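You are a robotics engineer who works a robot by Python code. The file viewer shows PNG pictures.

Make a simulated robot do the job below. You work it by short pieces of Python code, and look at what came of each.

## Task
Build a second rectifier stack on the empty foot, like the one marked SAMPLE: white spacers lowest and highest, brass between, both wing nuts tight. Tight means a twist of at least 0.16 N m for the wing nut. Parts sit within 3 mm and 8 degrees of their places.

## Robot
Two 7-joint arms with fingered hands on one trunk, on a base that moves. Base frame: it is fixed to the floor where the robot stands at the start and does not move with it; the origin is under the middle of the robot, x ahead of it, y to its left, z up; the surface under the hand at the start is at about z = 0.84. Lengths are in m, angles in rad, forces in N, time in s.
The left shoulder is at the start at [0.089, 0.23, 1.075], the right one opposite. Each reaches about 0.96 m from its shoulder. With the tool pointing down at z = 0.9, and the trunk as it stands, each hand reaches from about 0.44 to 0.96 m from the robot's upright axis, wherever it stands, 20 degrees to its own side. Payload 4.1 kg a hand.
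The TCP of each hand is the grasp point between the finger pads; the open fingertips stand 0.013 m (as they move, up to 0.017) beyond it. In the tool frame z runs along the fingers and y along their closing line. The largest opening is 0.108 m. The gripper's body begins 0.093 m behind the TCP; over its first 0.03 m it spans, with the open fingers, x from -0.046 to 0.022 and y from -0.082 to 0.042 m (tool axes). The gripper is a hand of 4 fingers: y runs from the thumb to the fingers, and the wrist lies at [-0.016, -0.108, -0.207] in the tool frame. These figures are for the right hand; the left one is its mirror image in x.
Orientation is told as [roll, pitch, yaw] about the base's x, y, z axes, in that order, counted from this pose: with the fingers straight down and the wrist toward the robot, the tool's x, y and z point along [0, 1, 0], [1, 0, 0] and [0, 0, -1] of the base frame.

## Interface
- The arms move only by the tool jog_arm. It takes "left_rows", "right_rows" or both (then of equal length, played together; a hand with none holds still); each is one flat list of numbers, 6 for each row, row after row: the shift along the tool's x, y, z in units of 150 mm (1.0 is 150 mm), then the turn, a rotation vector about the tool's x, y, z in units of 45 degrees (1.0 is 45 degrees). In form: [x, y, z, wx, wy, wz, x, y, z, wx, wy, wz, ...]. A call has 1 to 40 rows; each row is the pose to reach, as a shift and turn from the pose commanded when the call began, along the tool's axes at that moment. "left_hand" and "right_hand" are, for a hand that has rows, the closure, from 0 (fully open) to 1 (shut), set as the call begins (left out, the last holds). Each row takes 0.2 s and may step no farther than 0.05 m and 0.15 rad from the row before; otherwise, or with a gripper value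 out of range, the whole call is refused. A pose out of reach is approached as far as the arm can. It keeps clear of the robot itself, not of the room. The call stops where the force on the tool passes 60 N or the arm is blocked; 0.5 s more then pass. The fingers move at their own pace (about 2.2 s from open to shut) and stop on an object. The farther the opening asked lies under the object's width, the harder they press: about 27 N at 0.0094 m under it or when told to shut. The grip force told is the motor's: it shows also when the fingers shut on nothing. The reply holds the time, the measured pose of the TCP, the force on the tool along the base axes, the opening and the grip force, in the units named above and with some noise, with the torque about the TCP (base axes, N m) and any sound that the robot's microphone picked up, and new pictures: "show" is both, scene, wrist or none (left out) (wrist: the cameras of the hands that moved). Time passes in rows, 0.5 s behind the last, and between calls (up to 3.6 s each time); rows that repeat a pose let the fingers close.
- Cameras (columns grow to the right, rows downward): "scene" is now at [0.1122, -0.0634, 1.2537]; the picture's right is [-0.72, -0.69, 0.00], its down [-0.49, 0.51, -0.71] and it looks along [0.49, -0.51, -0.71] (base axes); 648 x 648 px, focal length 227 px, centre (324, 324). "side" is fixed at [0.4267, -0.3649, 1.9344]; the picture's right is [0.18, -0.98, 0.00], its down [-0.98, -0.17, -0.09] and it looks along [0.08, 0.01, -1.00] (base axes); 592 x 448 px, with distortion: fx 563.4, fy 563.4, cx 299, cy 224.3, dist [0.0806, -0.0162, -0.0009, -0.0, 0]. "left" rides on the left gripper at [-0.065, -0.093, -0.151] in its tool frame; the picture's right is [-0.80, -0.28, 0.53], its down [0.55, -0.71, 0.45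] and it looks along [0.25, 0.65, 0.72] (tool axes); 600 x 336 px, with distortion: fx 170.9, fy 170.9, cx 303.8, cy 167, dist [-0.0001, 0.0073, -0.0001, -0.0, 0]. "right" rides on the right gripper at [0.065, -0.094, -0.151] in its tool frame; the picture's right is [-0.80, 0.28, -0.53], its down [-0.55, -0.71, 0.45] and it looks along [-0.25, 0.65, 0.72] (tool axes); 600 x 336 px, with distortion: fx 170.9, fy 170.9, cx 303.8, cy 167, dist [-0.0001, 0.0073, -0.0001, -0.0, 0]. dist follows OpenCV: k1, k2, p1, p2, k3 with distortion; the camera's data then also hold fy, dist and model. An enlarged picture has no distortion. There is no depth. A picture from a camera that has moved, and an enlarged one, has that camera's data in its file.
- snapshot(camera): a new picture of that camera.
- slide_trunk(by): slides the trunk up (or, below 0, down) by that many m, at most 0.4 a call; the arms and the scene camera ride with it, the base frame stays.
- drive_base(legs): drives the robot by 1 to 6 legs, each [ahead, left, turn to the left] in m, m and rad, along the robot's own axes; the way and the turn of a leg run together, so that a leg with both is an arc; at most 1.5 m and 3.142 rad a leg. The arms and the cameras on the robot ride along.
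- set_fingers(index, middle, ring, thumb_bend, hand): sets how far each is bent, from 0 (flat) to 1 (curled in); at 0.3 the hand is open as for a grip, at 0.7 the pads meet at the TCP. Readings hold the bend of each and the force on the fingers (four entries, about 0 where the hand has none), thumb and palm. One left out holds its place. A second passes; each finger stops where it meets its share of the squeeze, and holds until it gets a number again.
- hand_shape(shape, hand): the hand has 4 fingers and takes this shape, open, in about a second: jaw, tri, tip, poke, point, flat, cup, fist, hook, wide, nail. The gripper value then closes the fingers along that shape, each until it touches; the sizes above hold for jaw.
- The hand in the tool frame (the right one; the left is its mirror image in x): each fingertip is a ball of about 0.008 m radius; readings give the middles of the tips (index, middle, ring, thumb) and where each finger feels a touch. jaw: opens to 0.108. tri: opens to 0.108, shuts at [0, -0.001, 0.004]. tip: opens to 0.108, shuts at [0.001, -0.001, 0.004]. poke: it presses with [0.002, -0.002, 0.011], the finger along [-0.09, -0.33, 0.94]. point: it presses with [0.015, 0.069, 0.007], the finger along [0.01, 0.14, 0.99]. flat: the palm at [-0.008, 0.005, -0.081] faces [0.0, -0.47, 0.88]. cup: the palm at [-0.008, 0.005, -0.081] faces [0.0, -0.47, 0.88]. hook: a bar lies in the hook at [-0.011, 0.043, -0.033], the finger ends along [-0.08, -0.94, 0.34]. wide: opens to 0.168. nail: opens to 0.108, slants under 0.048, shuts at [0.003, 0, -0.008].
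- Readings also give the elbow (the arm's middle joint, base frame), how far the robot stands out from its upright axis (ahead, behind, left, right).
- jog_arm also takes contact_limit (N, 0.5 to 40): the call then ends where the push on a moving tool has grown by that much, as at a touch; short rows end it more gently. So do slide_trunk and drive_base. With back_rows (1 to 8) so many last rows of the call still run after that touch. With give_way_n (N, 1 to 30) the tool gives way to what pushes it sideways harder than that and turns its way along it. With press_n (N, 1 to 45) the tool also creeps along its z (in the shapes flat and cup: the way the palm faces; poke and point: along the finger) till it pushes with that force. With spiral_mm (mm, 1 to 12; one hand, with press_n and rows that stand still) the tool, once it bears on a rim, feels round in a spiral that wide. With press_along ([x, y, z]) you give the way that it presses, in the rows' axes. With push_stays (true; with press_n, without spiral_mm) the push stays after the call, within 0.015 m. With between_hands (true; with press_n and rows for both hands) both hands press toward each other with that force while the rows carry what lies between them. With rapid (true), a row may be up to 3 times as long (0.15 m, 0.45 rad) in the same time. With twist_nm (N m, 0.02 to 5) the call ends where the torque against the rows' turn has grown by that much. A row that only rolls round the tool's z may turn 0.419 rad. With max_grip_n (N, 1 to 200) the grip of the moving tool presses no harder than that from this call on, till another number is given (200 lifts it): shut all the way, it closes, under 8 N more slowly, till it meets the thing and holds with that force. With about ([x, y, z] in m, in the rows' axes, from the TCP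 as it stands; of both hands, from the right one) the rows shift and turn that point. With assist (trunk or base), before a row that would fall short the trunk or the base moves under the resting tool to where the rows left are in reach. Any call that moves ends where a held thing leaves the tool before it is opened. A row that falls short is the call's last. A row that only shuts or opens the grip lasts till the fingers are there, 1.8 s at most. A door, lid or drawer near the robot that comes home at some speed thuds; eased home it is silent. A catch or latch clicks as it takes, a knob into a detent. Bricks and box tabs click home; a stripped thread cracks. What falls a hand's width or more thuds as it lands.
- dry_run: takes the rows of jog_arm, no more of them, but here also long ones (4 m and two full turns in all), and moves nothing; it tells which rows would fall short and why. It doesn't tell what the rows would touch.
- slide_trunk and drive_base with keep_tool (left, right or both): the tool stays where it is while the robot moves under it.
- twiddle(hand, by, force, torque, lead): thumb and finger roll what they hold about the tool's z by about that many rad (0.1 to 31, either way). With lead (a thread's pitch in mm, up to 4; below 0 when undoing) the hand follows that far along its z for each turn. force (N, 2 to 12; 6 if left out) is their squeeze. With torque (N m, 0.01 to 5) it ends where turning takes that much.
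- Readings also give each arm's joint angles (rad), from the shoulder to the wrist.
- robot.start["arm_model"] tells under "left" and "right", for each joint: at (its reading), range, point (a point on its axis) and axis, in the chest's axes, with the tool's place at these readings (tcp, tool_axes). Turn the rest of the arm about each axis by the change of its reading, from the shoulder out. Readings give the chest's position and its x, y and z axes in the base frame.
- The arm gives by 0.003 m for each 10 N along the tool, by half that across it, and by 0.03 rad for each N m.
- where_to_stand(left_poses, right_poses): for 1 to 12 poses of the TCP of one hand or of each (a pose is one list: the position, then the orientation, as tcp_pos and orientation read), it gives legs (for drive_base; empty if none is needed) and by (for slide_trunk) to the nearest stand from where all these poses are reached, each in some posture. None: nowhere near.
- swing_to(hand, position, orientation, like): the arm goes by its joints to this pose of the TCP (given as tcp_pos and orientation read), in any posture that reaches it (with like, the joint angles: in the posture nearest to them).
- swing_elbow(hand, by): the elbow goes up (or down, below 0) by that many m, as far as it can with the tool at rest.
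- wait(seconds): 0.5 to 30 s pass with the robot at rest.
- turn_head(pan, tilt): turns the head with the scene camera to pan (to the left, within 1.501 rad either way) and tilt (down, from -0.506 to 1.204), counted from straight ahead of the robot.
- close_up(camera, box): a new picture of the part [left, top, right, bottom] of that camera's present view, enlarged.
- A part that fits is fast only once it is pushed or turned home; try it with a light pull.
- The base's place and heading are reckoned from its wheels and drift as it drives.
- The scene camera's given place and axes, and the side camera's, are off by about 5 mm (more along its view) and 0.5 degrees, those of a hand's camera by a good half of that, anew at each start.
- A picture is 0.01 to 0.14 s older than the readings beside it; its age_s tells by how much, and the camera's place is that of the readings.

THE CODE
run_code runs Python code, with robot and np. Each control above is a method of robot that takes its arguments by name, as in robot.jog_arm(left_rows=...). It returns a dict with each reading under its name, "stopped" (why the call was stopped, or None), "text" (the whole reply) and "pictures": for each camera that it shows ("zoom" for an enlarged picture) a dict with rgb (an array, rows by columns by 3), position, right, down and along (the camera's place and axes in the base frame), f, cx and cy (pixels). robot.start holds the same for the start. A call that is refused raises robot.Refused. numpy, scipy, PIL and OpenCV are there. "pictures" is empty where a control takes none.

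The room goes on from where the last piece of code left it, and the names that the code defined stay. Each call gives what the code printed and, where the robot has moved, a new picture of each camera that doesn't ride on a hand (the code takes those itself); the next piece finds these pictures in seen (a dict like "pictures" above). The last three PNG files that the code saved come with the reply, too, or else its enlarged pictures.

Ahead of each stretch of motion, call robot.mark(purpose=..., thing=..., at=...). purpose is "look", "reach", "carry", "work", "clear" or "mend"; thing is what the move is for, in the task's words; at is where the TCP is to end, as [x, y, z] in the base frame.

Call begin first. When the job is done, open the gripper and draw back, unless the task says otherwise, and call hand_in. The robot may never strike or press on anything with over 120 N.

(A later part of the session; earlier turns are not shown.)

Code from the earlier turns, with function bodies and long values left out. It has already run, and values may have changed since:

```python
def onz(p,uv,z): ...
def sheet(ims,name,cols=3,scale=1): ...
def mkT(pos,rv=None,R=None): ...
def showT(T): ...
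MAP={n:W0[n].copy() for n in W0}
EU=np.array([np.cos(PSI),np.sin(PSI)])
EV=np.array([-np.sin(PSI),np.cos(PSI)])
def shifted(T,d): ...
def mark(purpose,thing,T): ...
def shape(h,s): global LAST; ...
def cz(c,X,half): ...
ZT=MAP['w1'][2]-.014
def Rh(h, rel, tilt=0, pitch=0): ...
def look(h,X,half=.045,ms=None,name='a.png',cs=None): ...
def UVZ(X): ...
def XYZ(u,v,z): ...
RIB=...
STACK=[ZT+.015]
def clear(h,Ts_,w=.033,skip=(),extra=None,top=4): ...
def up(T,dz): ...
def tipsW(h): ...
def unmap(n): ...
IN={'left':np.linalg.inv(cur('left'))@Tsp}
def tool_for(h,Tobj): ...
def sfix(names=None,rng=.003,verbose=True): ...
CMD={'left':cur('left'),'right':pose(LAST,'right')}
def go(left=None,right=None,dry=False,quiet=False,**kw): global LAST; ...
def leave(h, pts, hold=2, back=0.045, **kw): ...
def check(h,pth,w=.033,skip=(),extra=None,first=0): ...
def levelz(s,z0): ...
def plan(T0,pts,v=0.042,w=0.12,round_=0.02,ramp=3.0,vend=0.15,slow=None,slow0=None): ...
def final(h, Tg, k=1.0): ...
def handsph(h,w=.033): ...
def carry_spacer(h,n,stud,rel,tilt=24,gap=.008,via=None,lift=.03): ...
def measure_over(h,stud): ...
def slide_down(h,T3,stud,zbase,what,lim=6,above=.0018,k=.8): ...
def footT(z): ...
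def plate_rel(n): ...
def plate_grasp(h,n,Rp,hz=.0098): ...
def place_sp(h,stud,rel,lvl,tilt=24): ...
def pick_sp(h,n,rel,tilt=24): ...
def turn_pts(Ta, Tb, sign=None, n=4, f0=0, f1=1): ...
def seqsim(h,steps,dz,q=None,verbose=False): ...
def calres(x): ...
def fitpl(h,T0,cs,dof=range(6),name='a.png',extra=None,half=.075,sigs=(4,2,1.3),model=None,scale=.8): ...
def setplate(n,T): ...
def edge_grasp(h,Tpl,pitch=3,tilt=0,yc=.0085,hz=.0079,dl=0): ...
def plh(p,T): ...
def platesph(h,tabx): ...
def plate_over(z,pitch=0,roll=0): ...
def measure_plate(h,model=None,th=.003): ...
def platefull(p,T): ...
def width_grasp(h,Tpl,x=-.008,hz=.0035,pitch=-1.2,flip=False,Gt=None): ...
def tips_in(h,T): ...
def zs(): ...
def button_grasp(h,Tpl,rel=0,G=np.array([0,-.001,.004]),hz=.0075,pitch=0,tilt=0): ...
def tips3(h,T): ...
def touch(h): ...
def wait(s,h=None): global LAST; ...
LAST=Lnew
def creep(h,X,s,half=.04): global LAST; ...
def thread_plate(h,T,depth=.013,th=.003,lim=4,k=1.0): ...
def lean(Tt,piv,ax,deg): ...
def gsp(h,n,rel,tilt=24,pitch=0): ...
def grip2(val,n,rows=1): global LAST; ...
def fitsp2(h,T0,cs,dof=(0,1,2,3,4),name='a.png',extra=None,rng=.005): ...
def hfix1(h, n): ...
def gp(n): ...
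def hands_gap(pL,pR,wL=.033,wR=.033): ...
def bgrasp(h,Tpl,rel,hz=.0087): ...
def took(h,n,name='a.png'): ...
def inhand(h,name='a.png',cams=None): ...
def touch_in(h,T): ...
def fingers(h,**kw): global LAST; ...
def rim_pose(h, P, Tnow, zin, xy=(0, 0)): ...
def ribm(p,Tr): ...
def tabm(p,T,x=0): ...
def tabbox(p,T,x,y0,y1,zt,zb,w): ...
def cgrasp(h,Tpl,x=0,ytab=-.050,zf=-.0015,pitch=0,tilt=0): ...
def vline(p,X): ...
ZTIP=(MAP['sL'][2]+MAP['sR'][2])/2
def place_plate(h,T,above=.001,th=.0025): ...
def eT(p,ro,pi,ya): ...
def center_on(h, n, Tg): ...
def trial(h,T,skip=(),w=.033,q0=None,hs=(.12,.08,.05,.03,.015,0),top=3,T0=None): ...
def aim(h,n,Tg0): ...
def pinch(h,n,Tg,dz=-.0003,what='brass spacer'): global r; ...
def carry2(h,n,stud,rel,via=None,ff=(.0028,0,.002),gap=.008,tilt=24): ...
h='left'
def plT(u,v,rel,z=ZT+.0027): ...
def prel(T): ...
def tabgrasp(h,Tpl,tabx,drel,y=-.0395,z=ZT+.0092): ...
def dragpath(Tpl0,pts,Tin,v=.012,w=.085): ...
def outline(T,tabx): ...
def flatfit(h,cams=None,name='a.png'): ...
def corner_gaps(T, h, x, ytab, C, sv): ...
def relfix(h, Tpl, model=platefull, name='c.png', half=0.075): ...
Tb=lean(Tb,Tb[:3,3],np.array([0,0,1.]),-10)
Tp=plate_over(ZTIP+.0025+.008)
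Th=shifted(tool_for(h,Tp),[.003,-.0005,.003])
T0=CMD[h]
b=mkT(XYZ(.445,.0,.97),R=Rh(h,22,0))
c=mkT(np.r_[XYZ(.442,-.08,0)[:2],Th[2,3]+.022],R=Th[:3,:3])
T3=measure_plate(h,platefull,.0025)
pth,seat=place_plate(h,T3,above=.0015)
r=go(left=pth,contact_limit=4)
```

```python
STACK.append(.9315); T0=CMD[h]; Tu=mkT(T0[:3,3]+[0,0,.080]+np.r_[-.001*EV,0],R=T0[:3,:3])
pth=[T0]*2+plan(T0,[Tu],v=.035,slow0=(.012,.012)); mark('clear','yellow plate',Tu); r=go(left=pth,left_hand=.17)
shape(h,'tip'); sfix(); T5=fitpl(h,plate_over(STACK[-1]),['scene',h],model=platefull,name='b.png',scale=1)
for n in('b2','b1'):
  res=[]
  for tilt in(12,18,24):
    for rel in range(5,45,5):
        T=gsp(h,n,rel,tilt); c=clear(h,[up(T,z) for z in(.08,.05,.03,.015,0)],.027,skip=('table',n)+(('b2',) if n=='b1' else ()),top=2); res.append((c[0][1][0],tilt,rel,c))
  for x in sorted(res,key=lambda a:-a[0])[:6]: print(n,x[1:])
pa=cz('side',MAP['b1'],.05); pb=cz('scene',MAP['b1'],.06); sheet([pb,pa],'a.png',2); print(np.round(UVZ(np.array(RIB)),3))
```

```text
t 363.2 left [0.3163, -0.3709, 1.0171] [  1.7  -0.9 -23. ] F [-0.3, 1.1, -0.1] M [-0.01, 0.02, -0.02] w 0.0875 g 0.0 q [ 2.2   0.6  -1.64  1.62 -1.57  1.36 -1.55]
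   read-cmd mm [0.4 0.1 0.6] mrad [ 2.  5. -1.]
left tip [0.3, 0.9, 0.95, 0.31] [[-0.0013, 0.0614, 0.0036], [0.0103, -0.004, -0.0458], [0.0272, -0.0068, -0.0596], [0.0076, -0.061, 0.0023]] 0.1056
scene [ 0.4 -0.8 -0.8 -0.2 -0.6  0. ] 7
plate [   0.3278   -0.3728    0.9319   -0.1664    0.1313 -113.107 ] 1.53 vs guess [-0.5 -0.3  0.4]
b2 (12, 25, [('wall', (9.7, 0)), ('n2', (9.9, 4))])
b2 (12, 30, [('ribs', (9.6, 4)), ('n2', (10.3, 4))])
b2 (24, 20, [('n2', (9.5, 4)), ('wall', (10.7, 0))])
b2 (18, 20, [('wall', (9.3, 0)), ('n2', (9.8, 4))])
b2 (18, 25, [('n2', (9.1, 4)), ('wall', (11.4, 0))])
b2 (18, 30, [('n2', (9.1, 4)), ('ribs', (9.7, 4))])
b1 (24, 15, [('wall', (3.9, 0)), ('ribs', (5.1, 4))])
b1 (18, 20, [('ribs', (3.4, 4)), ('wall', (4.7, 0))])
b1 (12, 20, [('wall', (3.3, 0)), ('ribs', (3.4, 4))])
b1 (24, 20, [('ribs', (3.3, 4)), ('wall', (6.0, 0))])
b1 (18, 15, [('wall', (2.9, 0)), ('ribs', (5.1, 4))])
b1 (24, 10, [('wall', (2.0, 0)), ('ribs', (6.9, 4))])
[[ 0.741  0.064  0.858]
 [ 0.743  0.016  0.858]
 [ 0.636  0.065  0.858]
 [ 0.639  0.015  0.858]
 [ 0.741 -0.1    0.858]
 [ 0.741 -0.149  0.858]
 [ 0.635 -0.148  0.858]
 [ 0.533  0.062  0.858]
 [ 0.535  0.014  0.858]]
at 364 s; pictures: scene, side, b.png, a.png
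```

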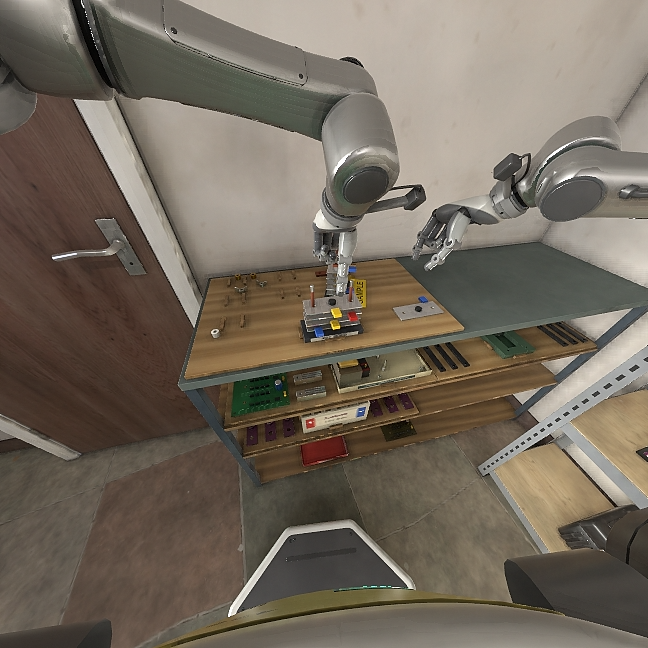

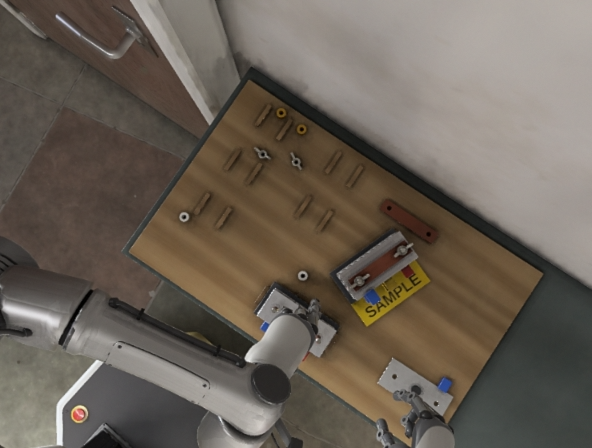

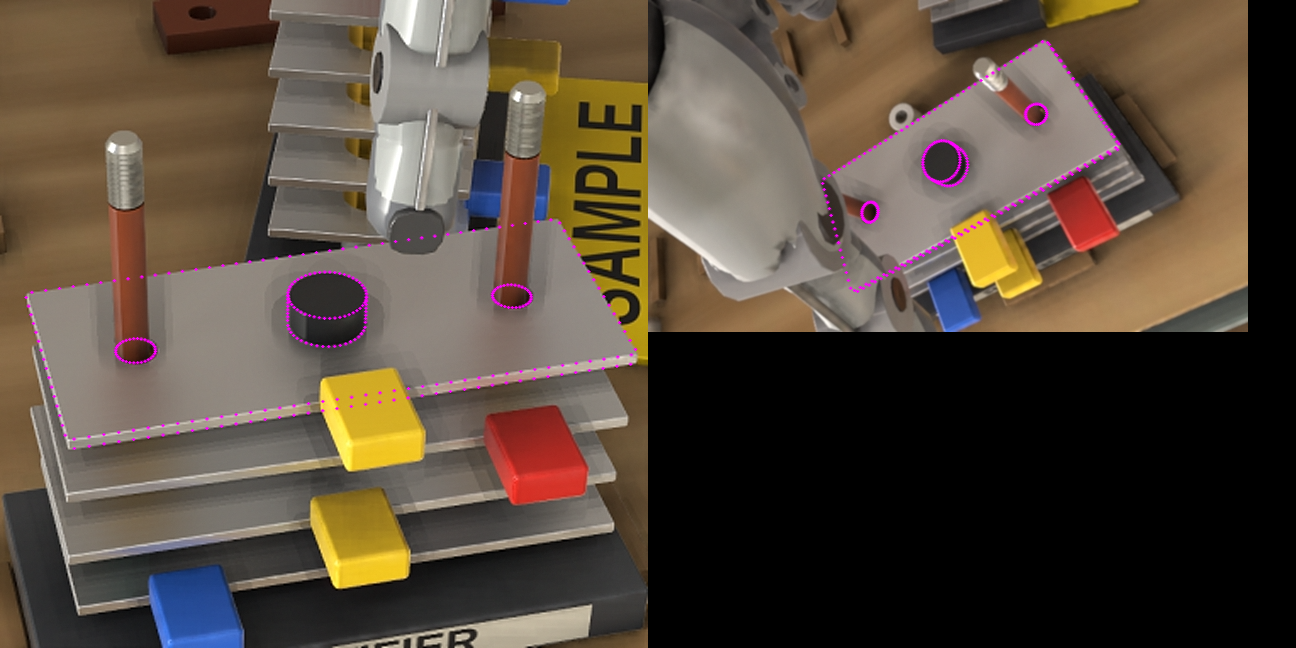

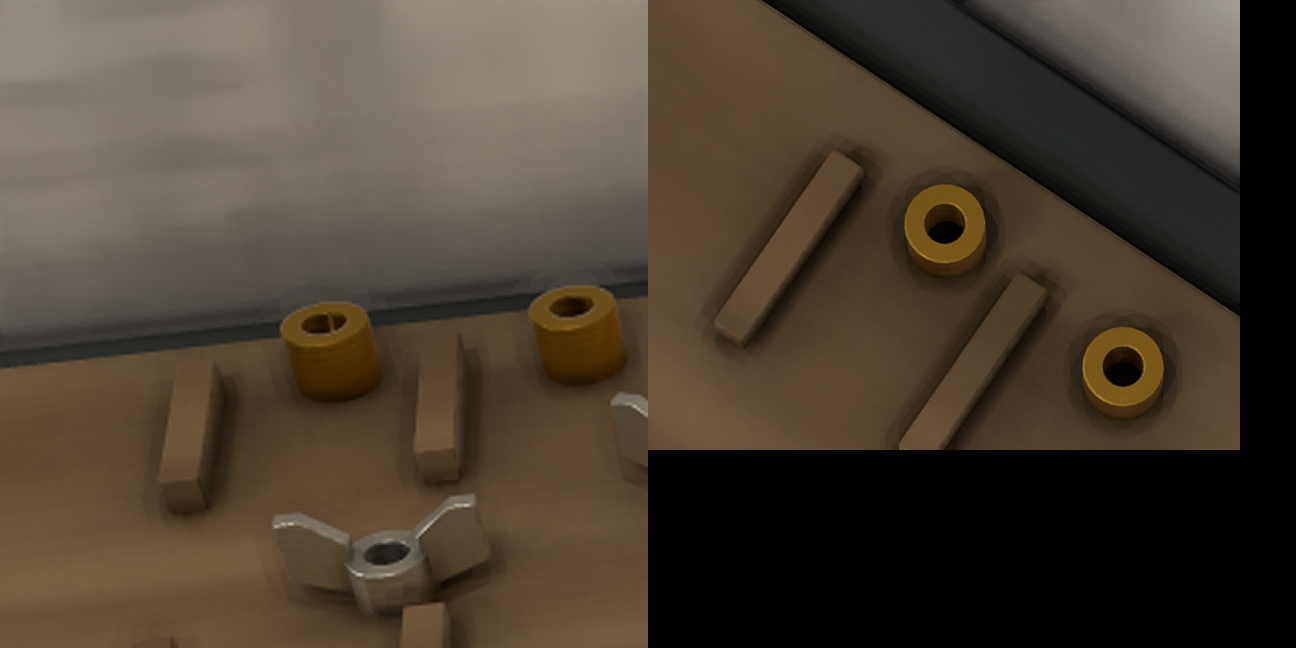

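```python
for uv,z in(((765-648,1),ZT),((1239-648,315),ZT),((965-648,1),ZT-.01),((1239-648,190),ZT-.01)): print(np.round(UVZ(onz(pa,uv,z))[0],4))
print('scene wall foot',np.round(UVZ(onz(pb,(5,347),ZT-.01))[0],4),np.round(UVZ(onz(pb,(640,280),ZT-.01))[0],4))
n='b2'; TgL=gsp(h,n,22); Thov=shifted(up(TgL,.014),[0,0,.001]); T0=CMD[h]
mid=mkT(XYZ(.56,-.11,1.015),R=Rh(h,12,14)); pre=shifted(up(Thov,.05),np.r_[-.022*EU,0])
pth=plan(T0,[mid,pre,Thov],v=.04,slow=(.02,.012)); check(h,pth[:6],w=.09,skip=[n]); check(h,pth,w=.027,skip=[n],first=6); print(len(pth))
mark('reach','brass spacer',Thov); r=go(left=pth,left_hand=.745)
sfix(); Tg=aim(h,n,TgL); ps=look(h,tipsW(h)[0]+[0,0,.03],.06,cs=['scene','side'],name='b.png')
```

```text
[0.7854 0.1029 0.8499]
[ 0.7854 -0.0264  0.8499]
[0.8133 0.0675 0.8399]
[ 0.8117 -0.009   0.8399]
scene wall foot [0.8133 0.1147 0.8399] [ 0.8115 -0.0233  0.8399]
left 6 q [ 2.02  0.9  -1.68  1.58 -1.67  1.14 -1.54] margin 0.65(j6) err 0.0000 dq 0.07 elb [0.33 0.24 1.26]
    [('sL', (14.2, 5)), ('sample', (56.0, 1)), ('sR', (60.9, 0)), ('stack', (66.1, 3)), ('foot', (136.1, 9))]
left 16 q [ 1.67  0.83 -1.69  1.08 -1.71  0.78 -1.73] margin 0.65(j6) err 0.0000 dq 0.10 elb [0.38 0.25 1.14]
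    [('wall', (11.6, 18)), ('n2', (17.6, 18)), ('table', (18.0, 18)), ('ribs', (19.3, 18)), ('b1', (30.2, 18))]
16
t 367.7 left [0.6893, -0.3141, 0.8786] [-23.9   0.2  -1.7] F [-0.2, 0.5, 0.0] M [0.02, -0.01, 0.01] w 0.0301 g 0.0 q [ 1.66  0.83 -1.7   1.07 -1.7   0.78 -1.74]
   read-cmd mm [-0.2  0.  -1.7] mrad [ 2.  3. -1.]
scene [-1.3 -1.   0.5 -1.2  0.5 -1. ] 6
hfix: too few ['b2']
spacer [ 0.6895 -0.3149  0.864   0.      0.      0.    ] 1.41 vs guess [0.5 1.1 0. ]
left true-read mm [-0.5 -1.1  0. ]
true-cmd hfix [-0.2  0.  -1.7] one [-0.8 -1.  -1.7] move [  0.8   1.  -13.3] ball z there [12.4 12.3] [-0.001, 0.0213, 0.0036] [0.0008, -0.0217, 0.0031]
at 368 s; pictures: scene, side, c.png, b.png
```

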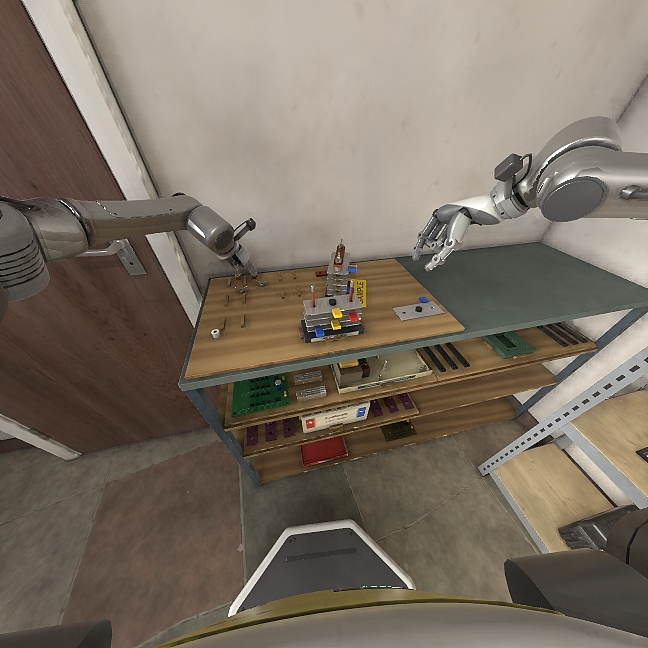

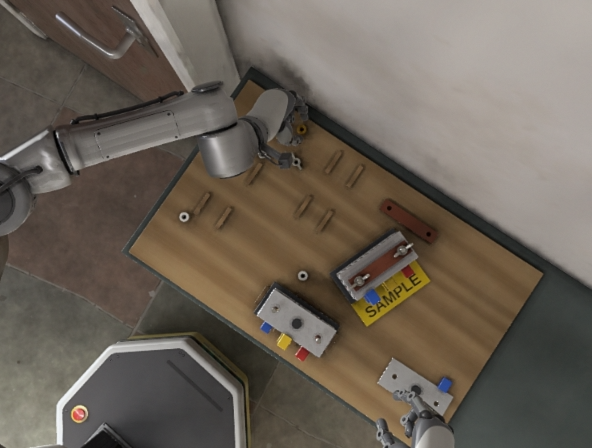

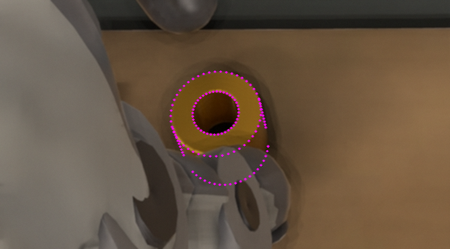

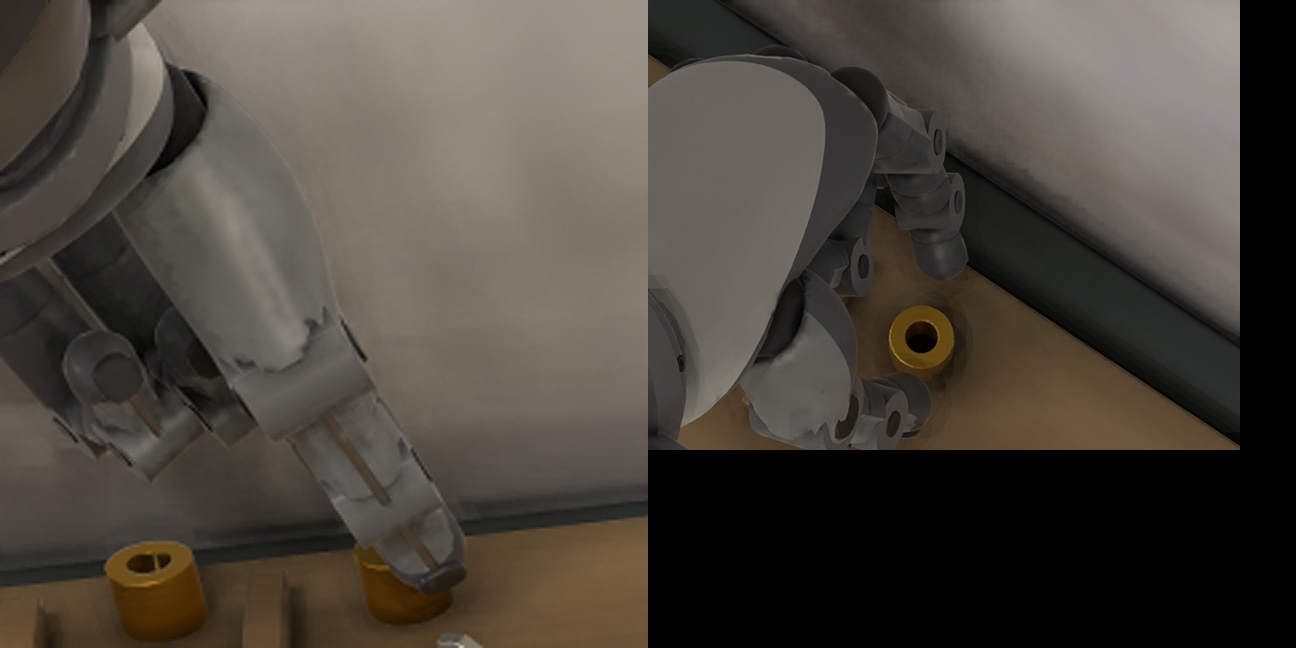

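```python
off=pinch(h,n,Tg,dz=-.0013)
def carry3(h,n,stud,rel,ff=(.0005,0,.001),gap=.008,tilt=24,away=.03):
    R=Rh(h,rel,tilt); T0=CMD[h]; Th=mkT(MAP[stud]+[0,0,.014+gap]-R@IN[h][:3,3]+ff,R=R); d=(Th-T0)[:3,3]
    b=shifted(up(T0,.085),np.r_[-away*EU,0]); c=up(Th,.035); c[:2,3]-=.25*d[:2]
    if stud=='sR': c[:2,3]+=.03*EV
    pth=plan(T0,[shifted(up(T0,.028),np.r_[-.002*EU,0]),b,c,up(Th,.028),Th],v=.04,round_=.02,slow=(.018,.008),slow0=(.012,.012))
    check(h,pth,w=.018,extra=np.r_[IN[h][:3,3]-IN[h][:3,2]*.007,.0105][None],first=2,skip=[n]); return pth,Th
ok=abs(off[0])<.002 and LAST['left_finger forces'][0]>3
if ok: unmap(n); pth,Th=carry3(h,n,'sR',0)
```

```text
t 368.9 left [0.6904, -0.3134, 0.8646] [-23.9   0.2  -1.7] F [1.0, 0.0, 1.9] M [0.01, 0.01, 0.03] w 0.0301 g 0.1 q [ 1.65  0.82 -1.7   1.06 -1.72  0.76 -1.72]
   read-cmd mm [ 0.1 -0.3 -1. ] mrad [ 2.  3. -1.]
None [0.0, 0.1, 0.0, 0.0, 1.0, 0.0]
t 370.9 left [0.6905, -0.3132, 0.8642] [-23.8   0.2  -1.5] F [-0.1, -0.1, -0.1] M [0.05, 0.01, -0.03] w 0.0153 g 3.3 q [ 1.65  0.82 -1.7   1.06 -1.72  0.76 -1.72]
   read-cmd mm [ 0.2 -0.1 -1.4] mrad [3. 3. 1.]
touch-centre [[1.0, -6.0, -0.8], None, None, [0.0, 5.5, 0.7]] [2.4, 0.0, 0.0, 0.0, 2.9, 0.0] [[0.1, 15.0, 4.6], [9.3, -3.1, -57.0], [26.3, -6.2, -64.4], [0.6, -14.3, 3.7]]
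spacer [ 0.6921 -0.3153  0.8639  0.      0.      0.    ] 1.4 vs guess [ 1.3 -0.8  0. ]
[  -0.0018    0.0016    0.0011 -156.1765    0.7823   88.6543] off pinch line [-0.7  1.3  0.3] balls under top [4.  3.3]
at 371 s; pictures: scene, side, a.png
```

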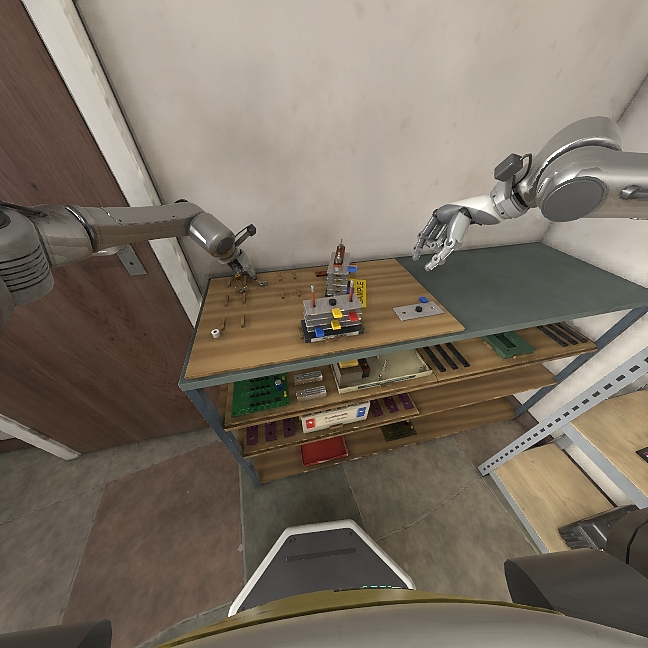

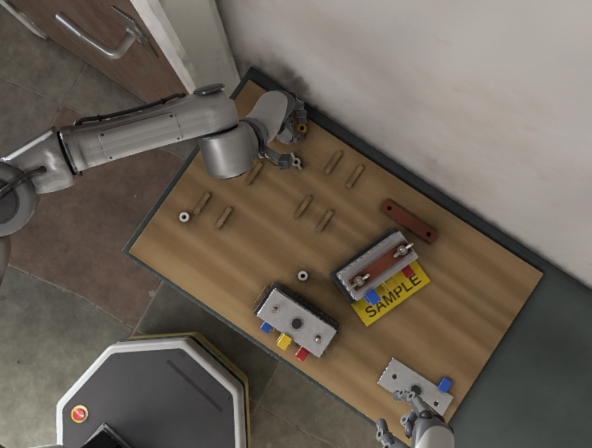

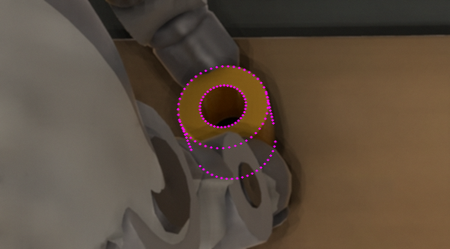

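```python
unmap(n); pth,Th=carry3(h,n,'sR',0)
mark('carry','brass spacer',Th); r=go(left=pth); touch(h); T3=measure_over(h,'sR')
```

```text
left 19 q [ 2.1   0.71 -1.58  1.75 -1.73  1.04 -1.24] margin 0.76(j4) err 0.0000 dq 0.10 elb [0.33 0.17 1.28]
    [('sR', (5.5, 32)), ('wall', (21.6, 0)), ('n2', (31.9, 0)), ('ribs', (35.0, 0)), ('table', (36.5, 0))]
t 375.1 left [0.3104, -0.412, 1.0118] [-23.8   0.4 -23.7] F [0.0, -0.2, -0.1] M [0.03, -0.01, 0.04] w 0.0153 g 3.1 q [ 2.09  0.71 -1.59  1.74 -1.72  1.03 -1.26]
   read-cmd mm [ 0.3 -0.8  0.3] mrad [ 5.  5. -2.]
touch-centre [[1.3, -6.5, 0.6], None, None, [-1.7, 6.1, -1.3]] [2.3, 0.0, 0.0, 0.1, 2.3, 0.0] [[-1.5, 15.1, 3.9], [8.3, -2.8, -58.9], [27.5, -7.9, -66.4], [0.6, -14.3, 3.7]]
left true-read mm [-1.   0.5 -0.8] rot mrad [-0.   1.3 -0.5] ['sL', 'sS', 'hbl2b', 'dbl2', 'hbl2a']
true-cmd [-0.7 -0.2 -0.5] [-0.0015, 0.0151, 0.0039] [0.0006, -0.0143, 0.0037]
spacer [  0.3093  -0.4138   1.0115   0.4823   0.2108 -22.1962] 0.98 vs guess [-0.7  0.2  0.8]
bore bottom - stud mm [-0.9  0.1  9.3]
at 375 s; pictures: scene, side, a.png
```

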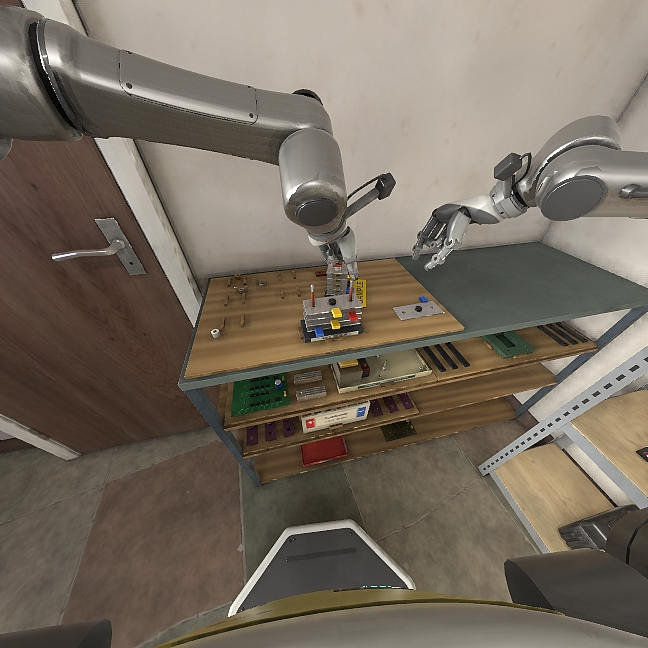

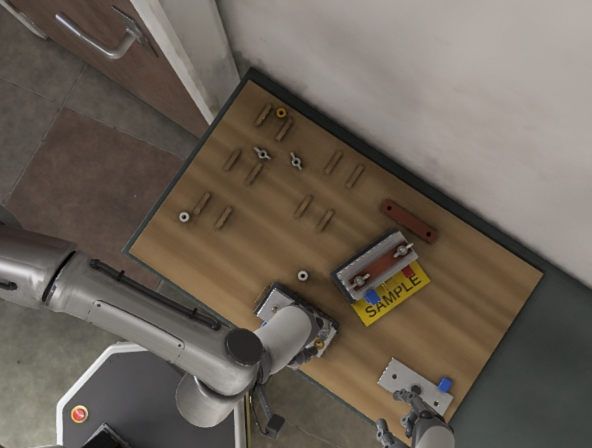

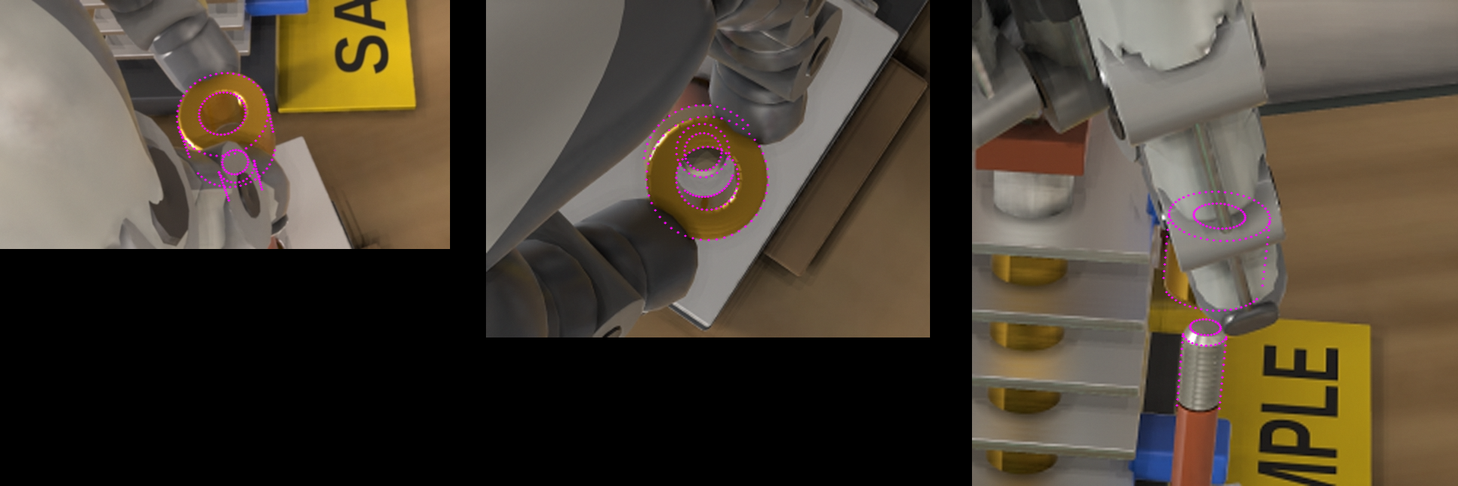

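```python
r,pth=slide_down(h,T3,'sR',STACK[-1],'brass spacer',above=.003,k=.8); print(r['stopped'],np.round(pth[-1][:3,3],4)); touch(h)
look(h,MAP['sR']-[0,0,.045],.05)
n='b1'; TgL=gsp(h,n,18); Thov=shifted(up(TgL,.014),np.r_[-.0015*EU,.001]); T0=CMD[h]; Ta=shifted(T0,-T0[:3,2]*.03); pre=shifted(up(Thov,.045),np.r_[-.028*EU,0])
pth=leave(h,[up(Ta,.05),mkT(XYZ(.53,-.14,1.03),R=Rh(h,6,24)),pre,Thov],back=.03,v=.04,slow0=(.015,.015),slow=(.025,.011)); check(h,pth,w=.028,skip=[n],first=2)
```

```text
t 378.4 left [0.3112, -0.411, 0.948] [-23.8   0.4 -23.7] F [-0.2, -0.2, -0.5] M [0.0, -0.02, -0.01] w 0.0156 g 3.1 q [ 2.02  0.67 -1.63  1.79 -1.86  1.   -1.13]
   read-cmd mm [ 0.4  0.2 -0.5] mrad [ 5.  5. -2.]
None [ 0.3108 -0.4112  0.9485]
touch-centre [[2.6, -5.5, -0.7], None, None, [-1.7, 6.8, 0.2]] [2.1, 0.1, 0.0, 0.1, 2.0, 0.1] [[-1.5, 15.1, 3.9], [8.3, -2.8, -58.9], [27.5, -7.9, -66.4], [0.6, -15.0, 2.4]]
left 21 q [ 1.62  0.93 -1.68  1.08 -1.6   0.71 -1.95] margin 0.71(j4) err 0.0000 dq 0.10 elb [0.36 0.29 1.13]
    [('stack', (6.3, 0)), ('wall', (6.3, 36)), ('sR', (10.3, 0)), ('ribs', (13.5, 36)), ('table', (18.0, 36))]
at 378 s; pictures: scene, side, a.png
```

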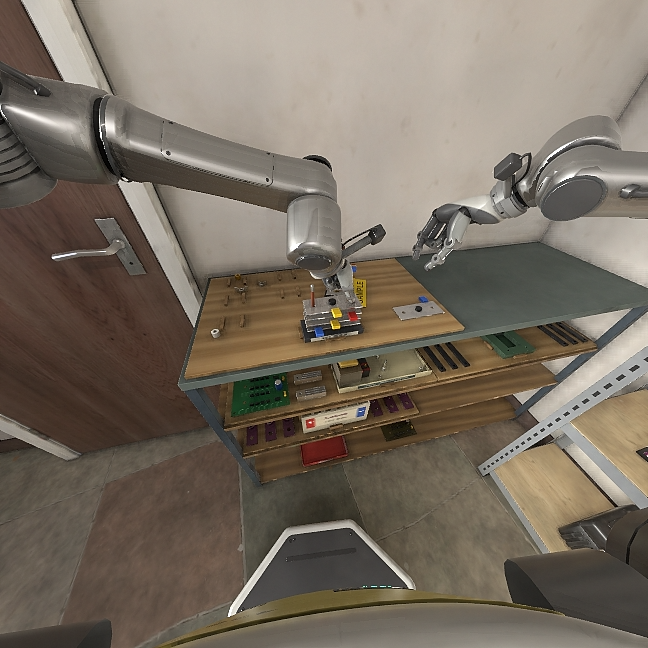

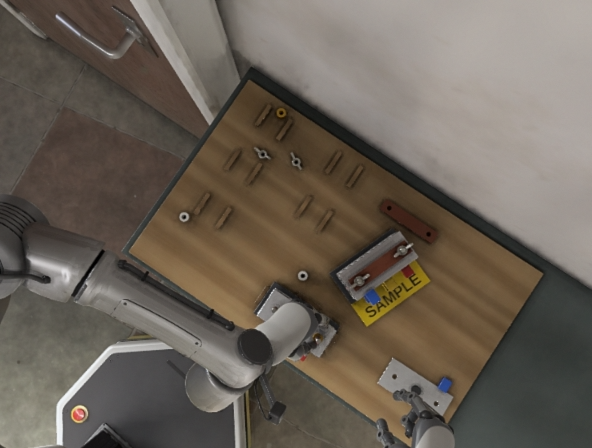

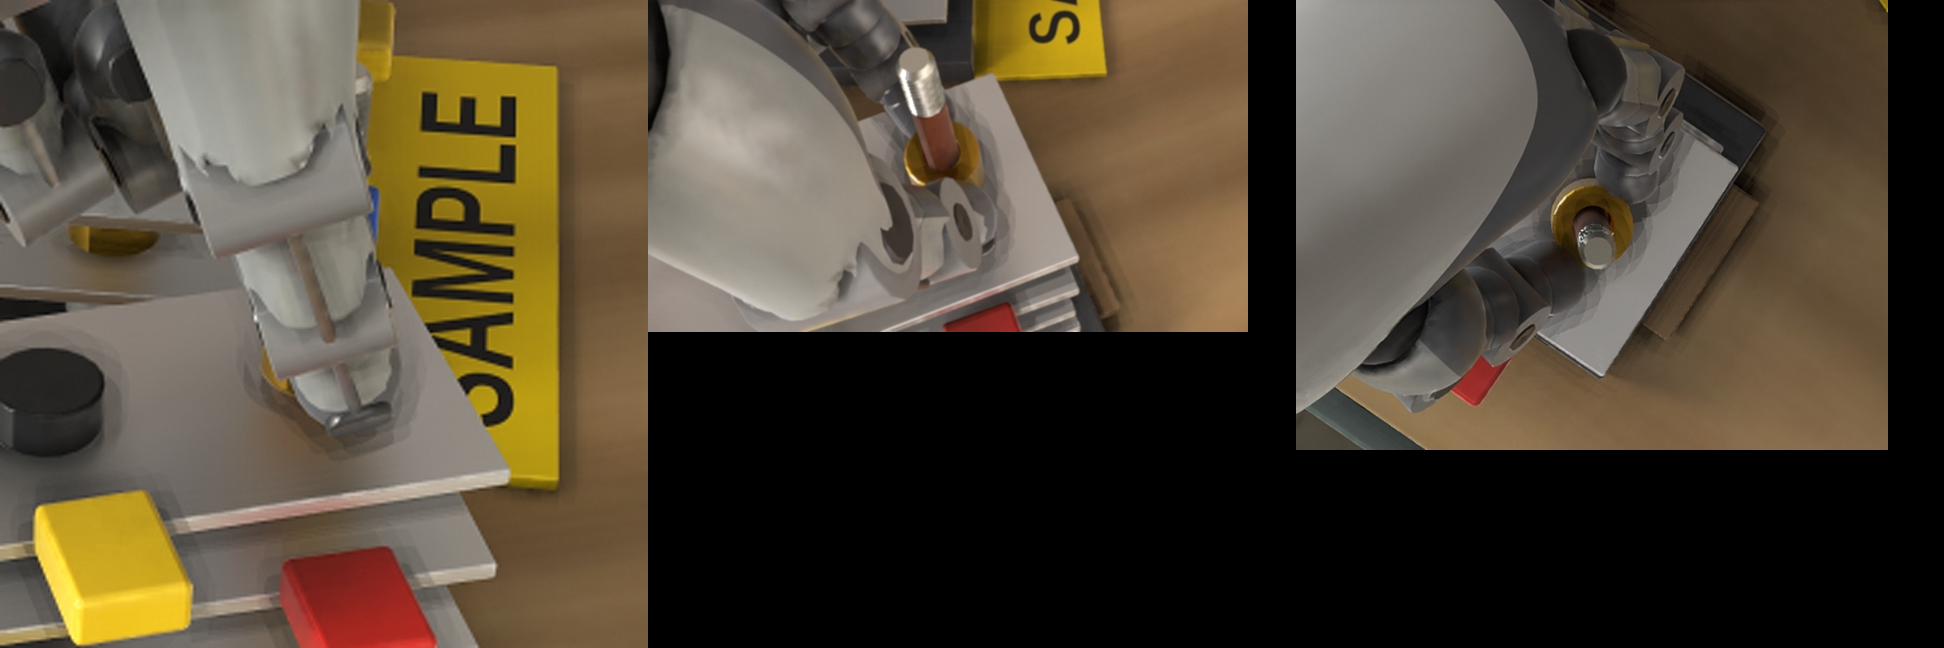

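```python
mark('reach','brass spacer',Thov); r=go(left=pth,left_hand=.75); print(r['left_finger forces'])
sfix(); Tg=aim(h,n,TgL); ps=look(h,tipsW(h)[0]+[0,0,.01],.05,cs=['scene','side'],name='b.png'); sheet([levelz('sR',STACK[-1]+.014)],'a.png',1)
```

```text
t 383.8 left [0.713, -0.2689, 0.8788] [-23.9   0.2  -6. ] F [-0.5, 0.8, -0.2] M [0.02, -0.03, 0.0] w 0.0278 g 0.0 q [ 1.6   0.93 -1.65  1.06 -1.6   0.71 -1.98]
   read-cmd mm [ 0.  -0.1 -1.5] mrad [ 1.  3. -7.]
[0.0, 0.0, 0.0, 0.1, 0.1, 0.0]
scene [-1.1 -0.7  0.  -0.1  0.4 -0.7] 5
hfix: too few ['b1']
spacer [ 0.7142 -0.2699  0.864   0.      0.      0.    ] 1.34 vs guess [0.6 1.2 0. ]
left true-read mm [-0.6 -1.2  0. ]
true-cmd hfix [ 0.  -0.1 -1.5] one [-0.5 -1.4 -1.5] move [  1.9   0.8 -13.5] ball z there [11.  12.1] [0.0004, 0.0222, 0.0045] [0.0019, -0.0219, 0.0028]
sR spacer top off mm [0.4 0.3 0.5] 1.44
at 384 s; pictures: scene, side, c.png, b.png, a.png
```

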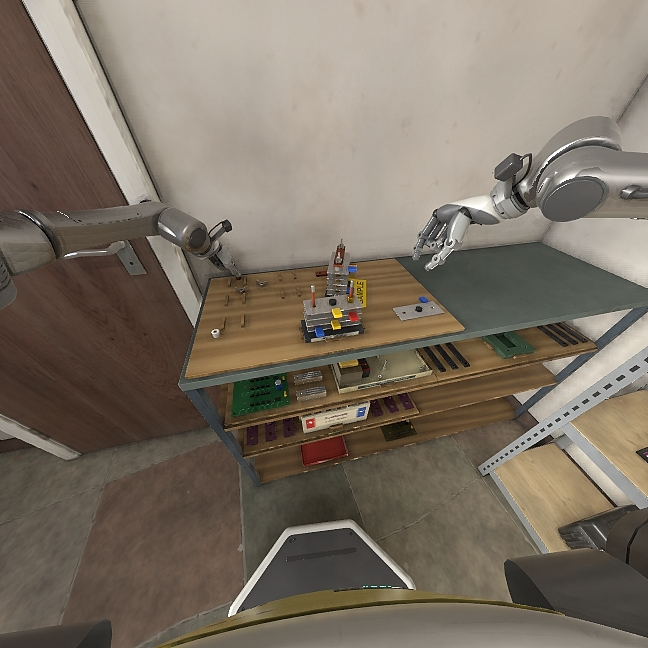

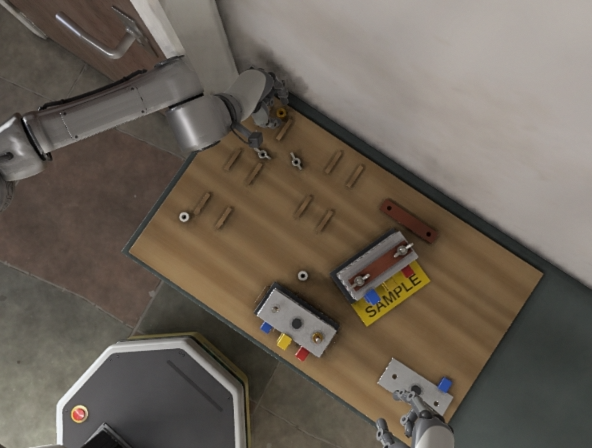

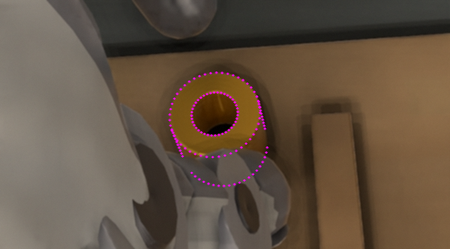

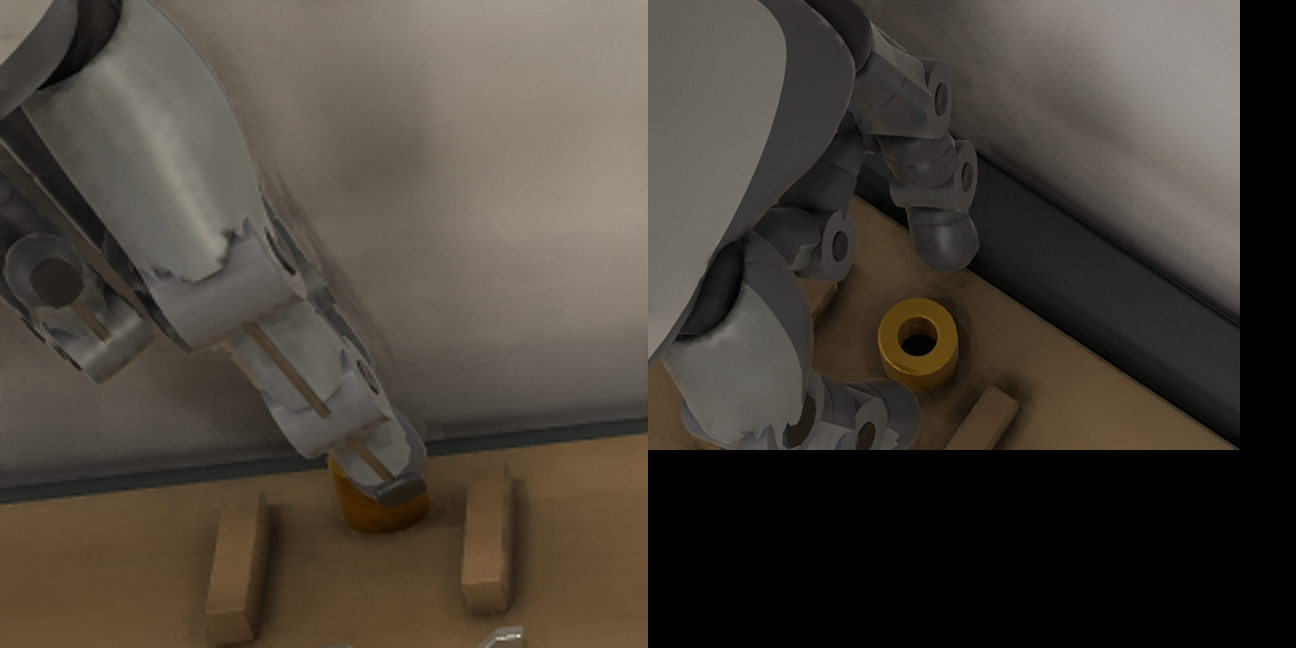

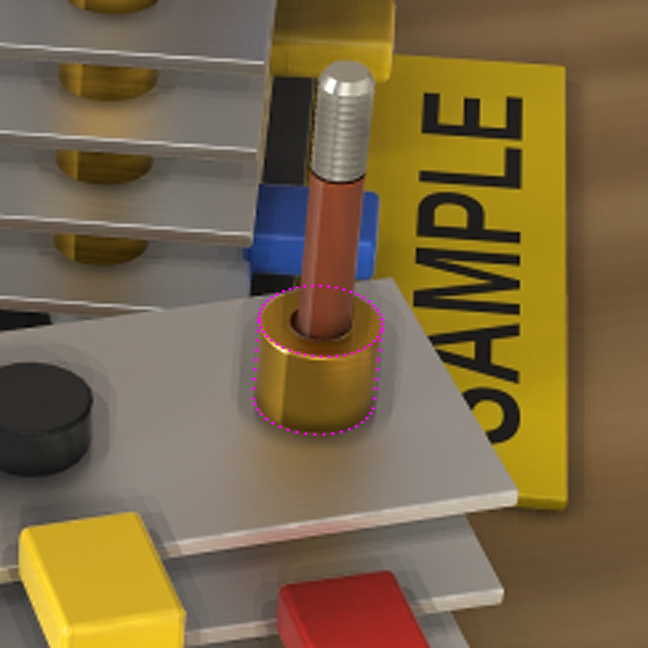

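```python
dy=CMD[h][:3,1]; off=pinch(h,n,shifted(Tg,-.0008*dy),dz=-.0004)
ok=abs(off[0])<.002 and LAST['left_finger forces'][0]>1.8 and LAST['left_width']>.010
if ok:
    unmap(n); pth,Th=carry3(h,n,'sL',0)
    mark('carry','brass spacer',Th); r=go(left=pth); touch(h); T3=measure_over(h,'sL')
```

```text
t 385.0 left [0.7128, -0.2671, 0.8638] [-23.9   0.2  -5.9] F [-0.6, -0.5, 0.4] M [0.02, 0.01, -0.03] w 0.0278 g 0.1 q [ 1.58  0.92 -1.66  1.06 -1.61  0.7  -1.97]
   read-cmd mm [-1.3  0.8 -2.5] mrad [ 1.  4. -5.]
None [0.0, 0.0, 0.1, 0.0, 0.0, 0.0]
t 387.1 left [0.7127, -0.2671, 0.8638] [-23.9   0.2  -5.9] F [-0.3, -0.4, -0.1] M [-0.02, 0.02, 0.02] w 0.0137 g 6.3 q [ 1.58  0.92 -1.66  1.06 -1.61  0.7  -1.97]
   read-cmd mm [-1.4  0.8 -2.5] mrad [ 1.  4. -5.]
touch-centre [[1.4, -5.5, -1.3], None, None, [-1.1, 7.1, -0.3]] [5.6, 0.0, 0.1, 0.1, 5.7, 0.0] [[-1.0, 14.3, 4.8], [9.9, -3.1, -61.3], [27.4, -5.9, -68.5], [-0.1, -15.2, 2.9]]
spacer [ 0.7122 -0.2702  0.8639  0.      0.      0.    ] 1.32 vs guess [ 0.2 -1.1  0. ]
[  -0.0029   -0.0002    0.0012 -156.1827    2.6006   84.6957] off pinch line [-0.9  0.3  0.4] balls under top [4.1 2.6]
left 18 q [ 2.05  0.95 -1.58  1.93 -1.74  1.02 -1.31] margin 0.58(j4) err 0.0000 dq 0.12 elb [0.32 0.26 1.28]
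    [('sL', (5.5, 30)), ('wall', (17.0, 0)), ('door', (25.0, 0)), ('ribs', (34.7, 0)), ('table', (39.0, 0))]
t 391.0 left [0.3484, -0.3285, 1.0111] [-24.2   0.2 -23.7] F [0.1, 0.4, 0.3] M [-0.01, -0.02, 0.0] w 0.0124 g 2.9 q [ 2.05  0.96 -1.59  1.92 -1.74  1.01 -1.32]
   read-cmd mm [0.1 0.  0. ] mrad [-2.  4. -2.]
touch-centre [[-0.3, -7.3, -0.9], None, None, [-0.5, 5.5, 1.5]] [2.9, 0.0, 0.0, 0.0, 2.7, 0.0] [[-0.4, 15.6, 4.9], [8.9, -3.5, -58.1], [26.8, -6.1, -66.4], [-0.8, -13.7, 2.8]]
left true-read mm [-0.6 -0.4  0.1] rot mrad [-0.8 -0.1 -0.8] ['sR', 'sS', 'w1', 'hbl2b', 'dbl2', 'hbl2a']
true-cmd [-0.5 -0.3  0.1] [-0.0004, 0.0156, 0.0049] [-0.0008, -0.0137, 0.0028]
spacer [  0.3475  -0.3318   1.0098  -1.5808  -0.3645 -17.771 ] 0.93 vs guess [ 1.1 -0.2 -1.4]
bore bottom - stud mm [ 1.1 -0.9  7.7]
at 391 s; pictures: scene, side, a.png
```

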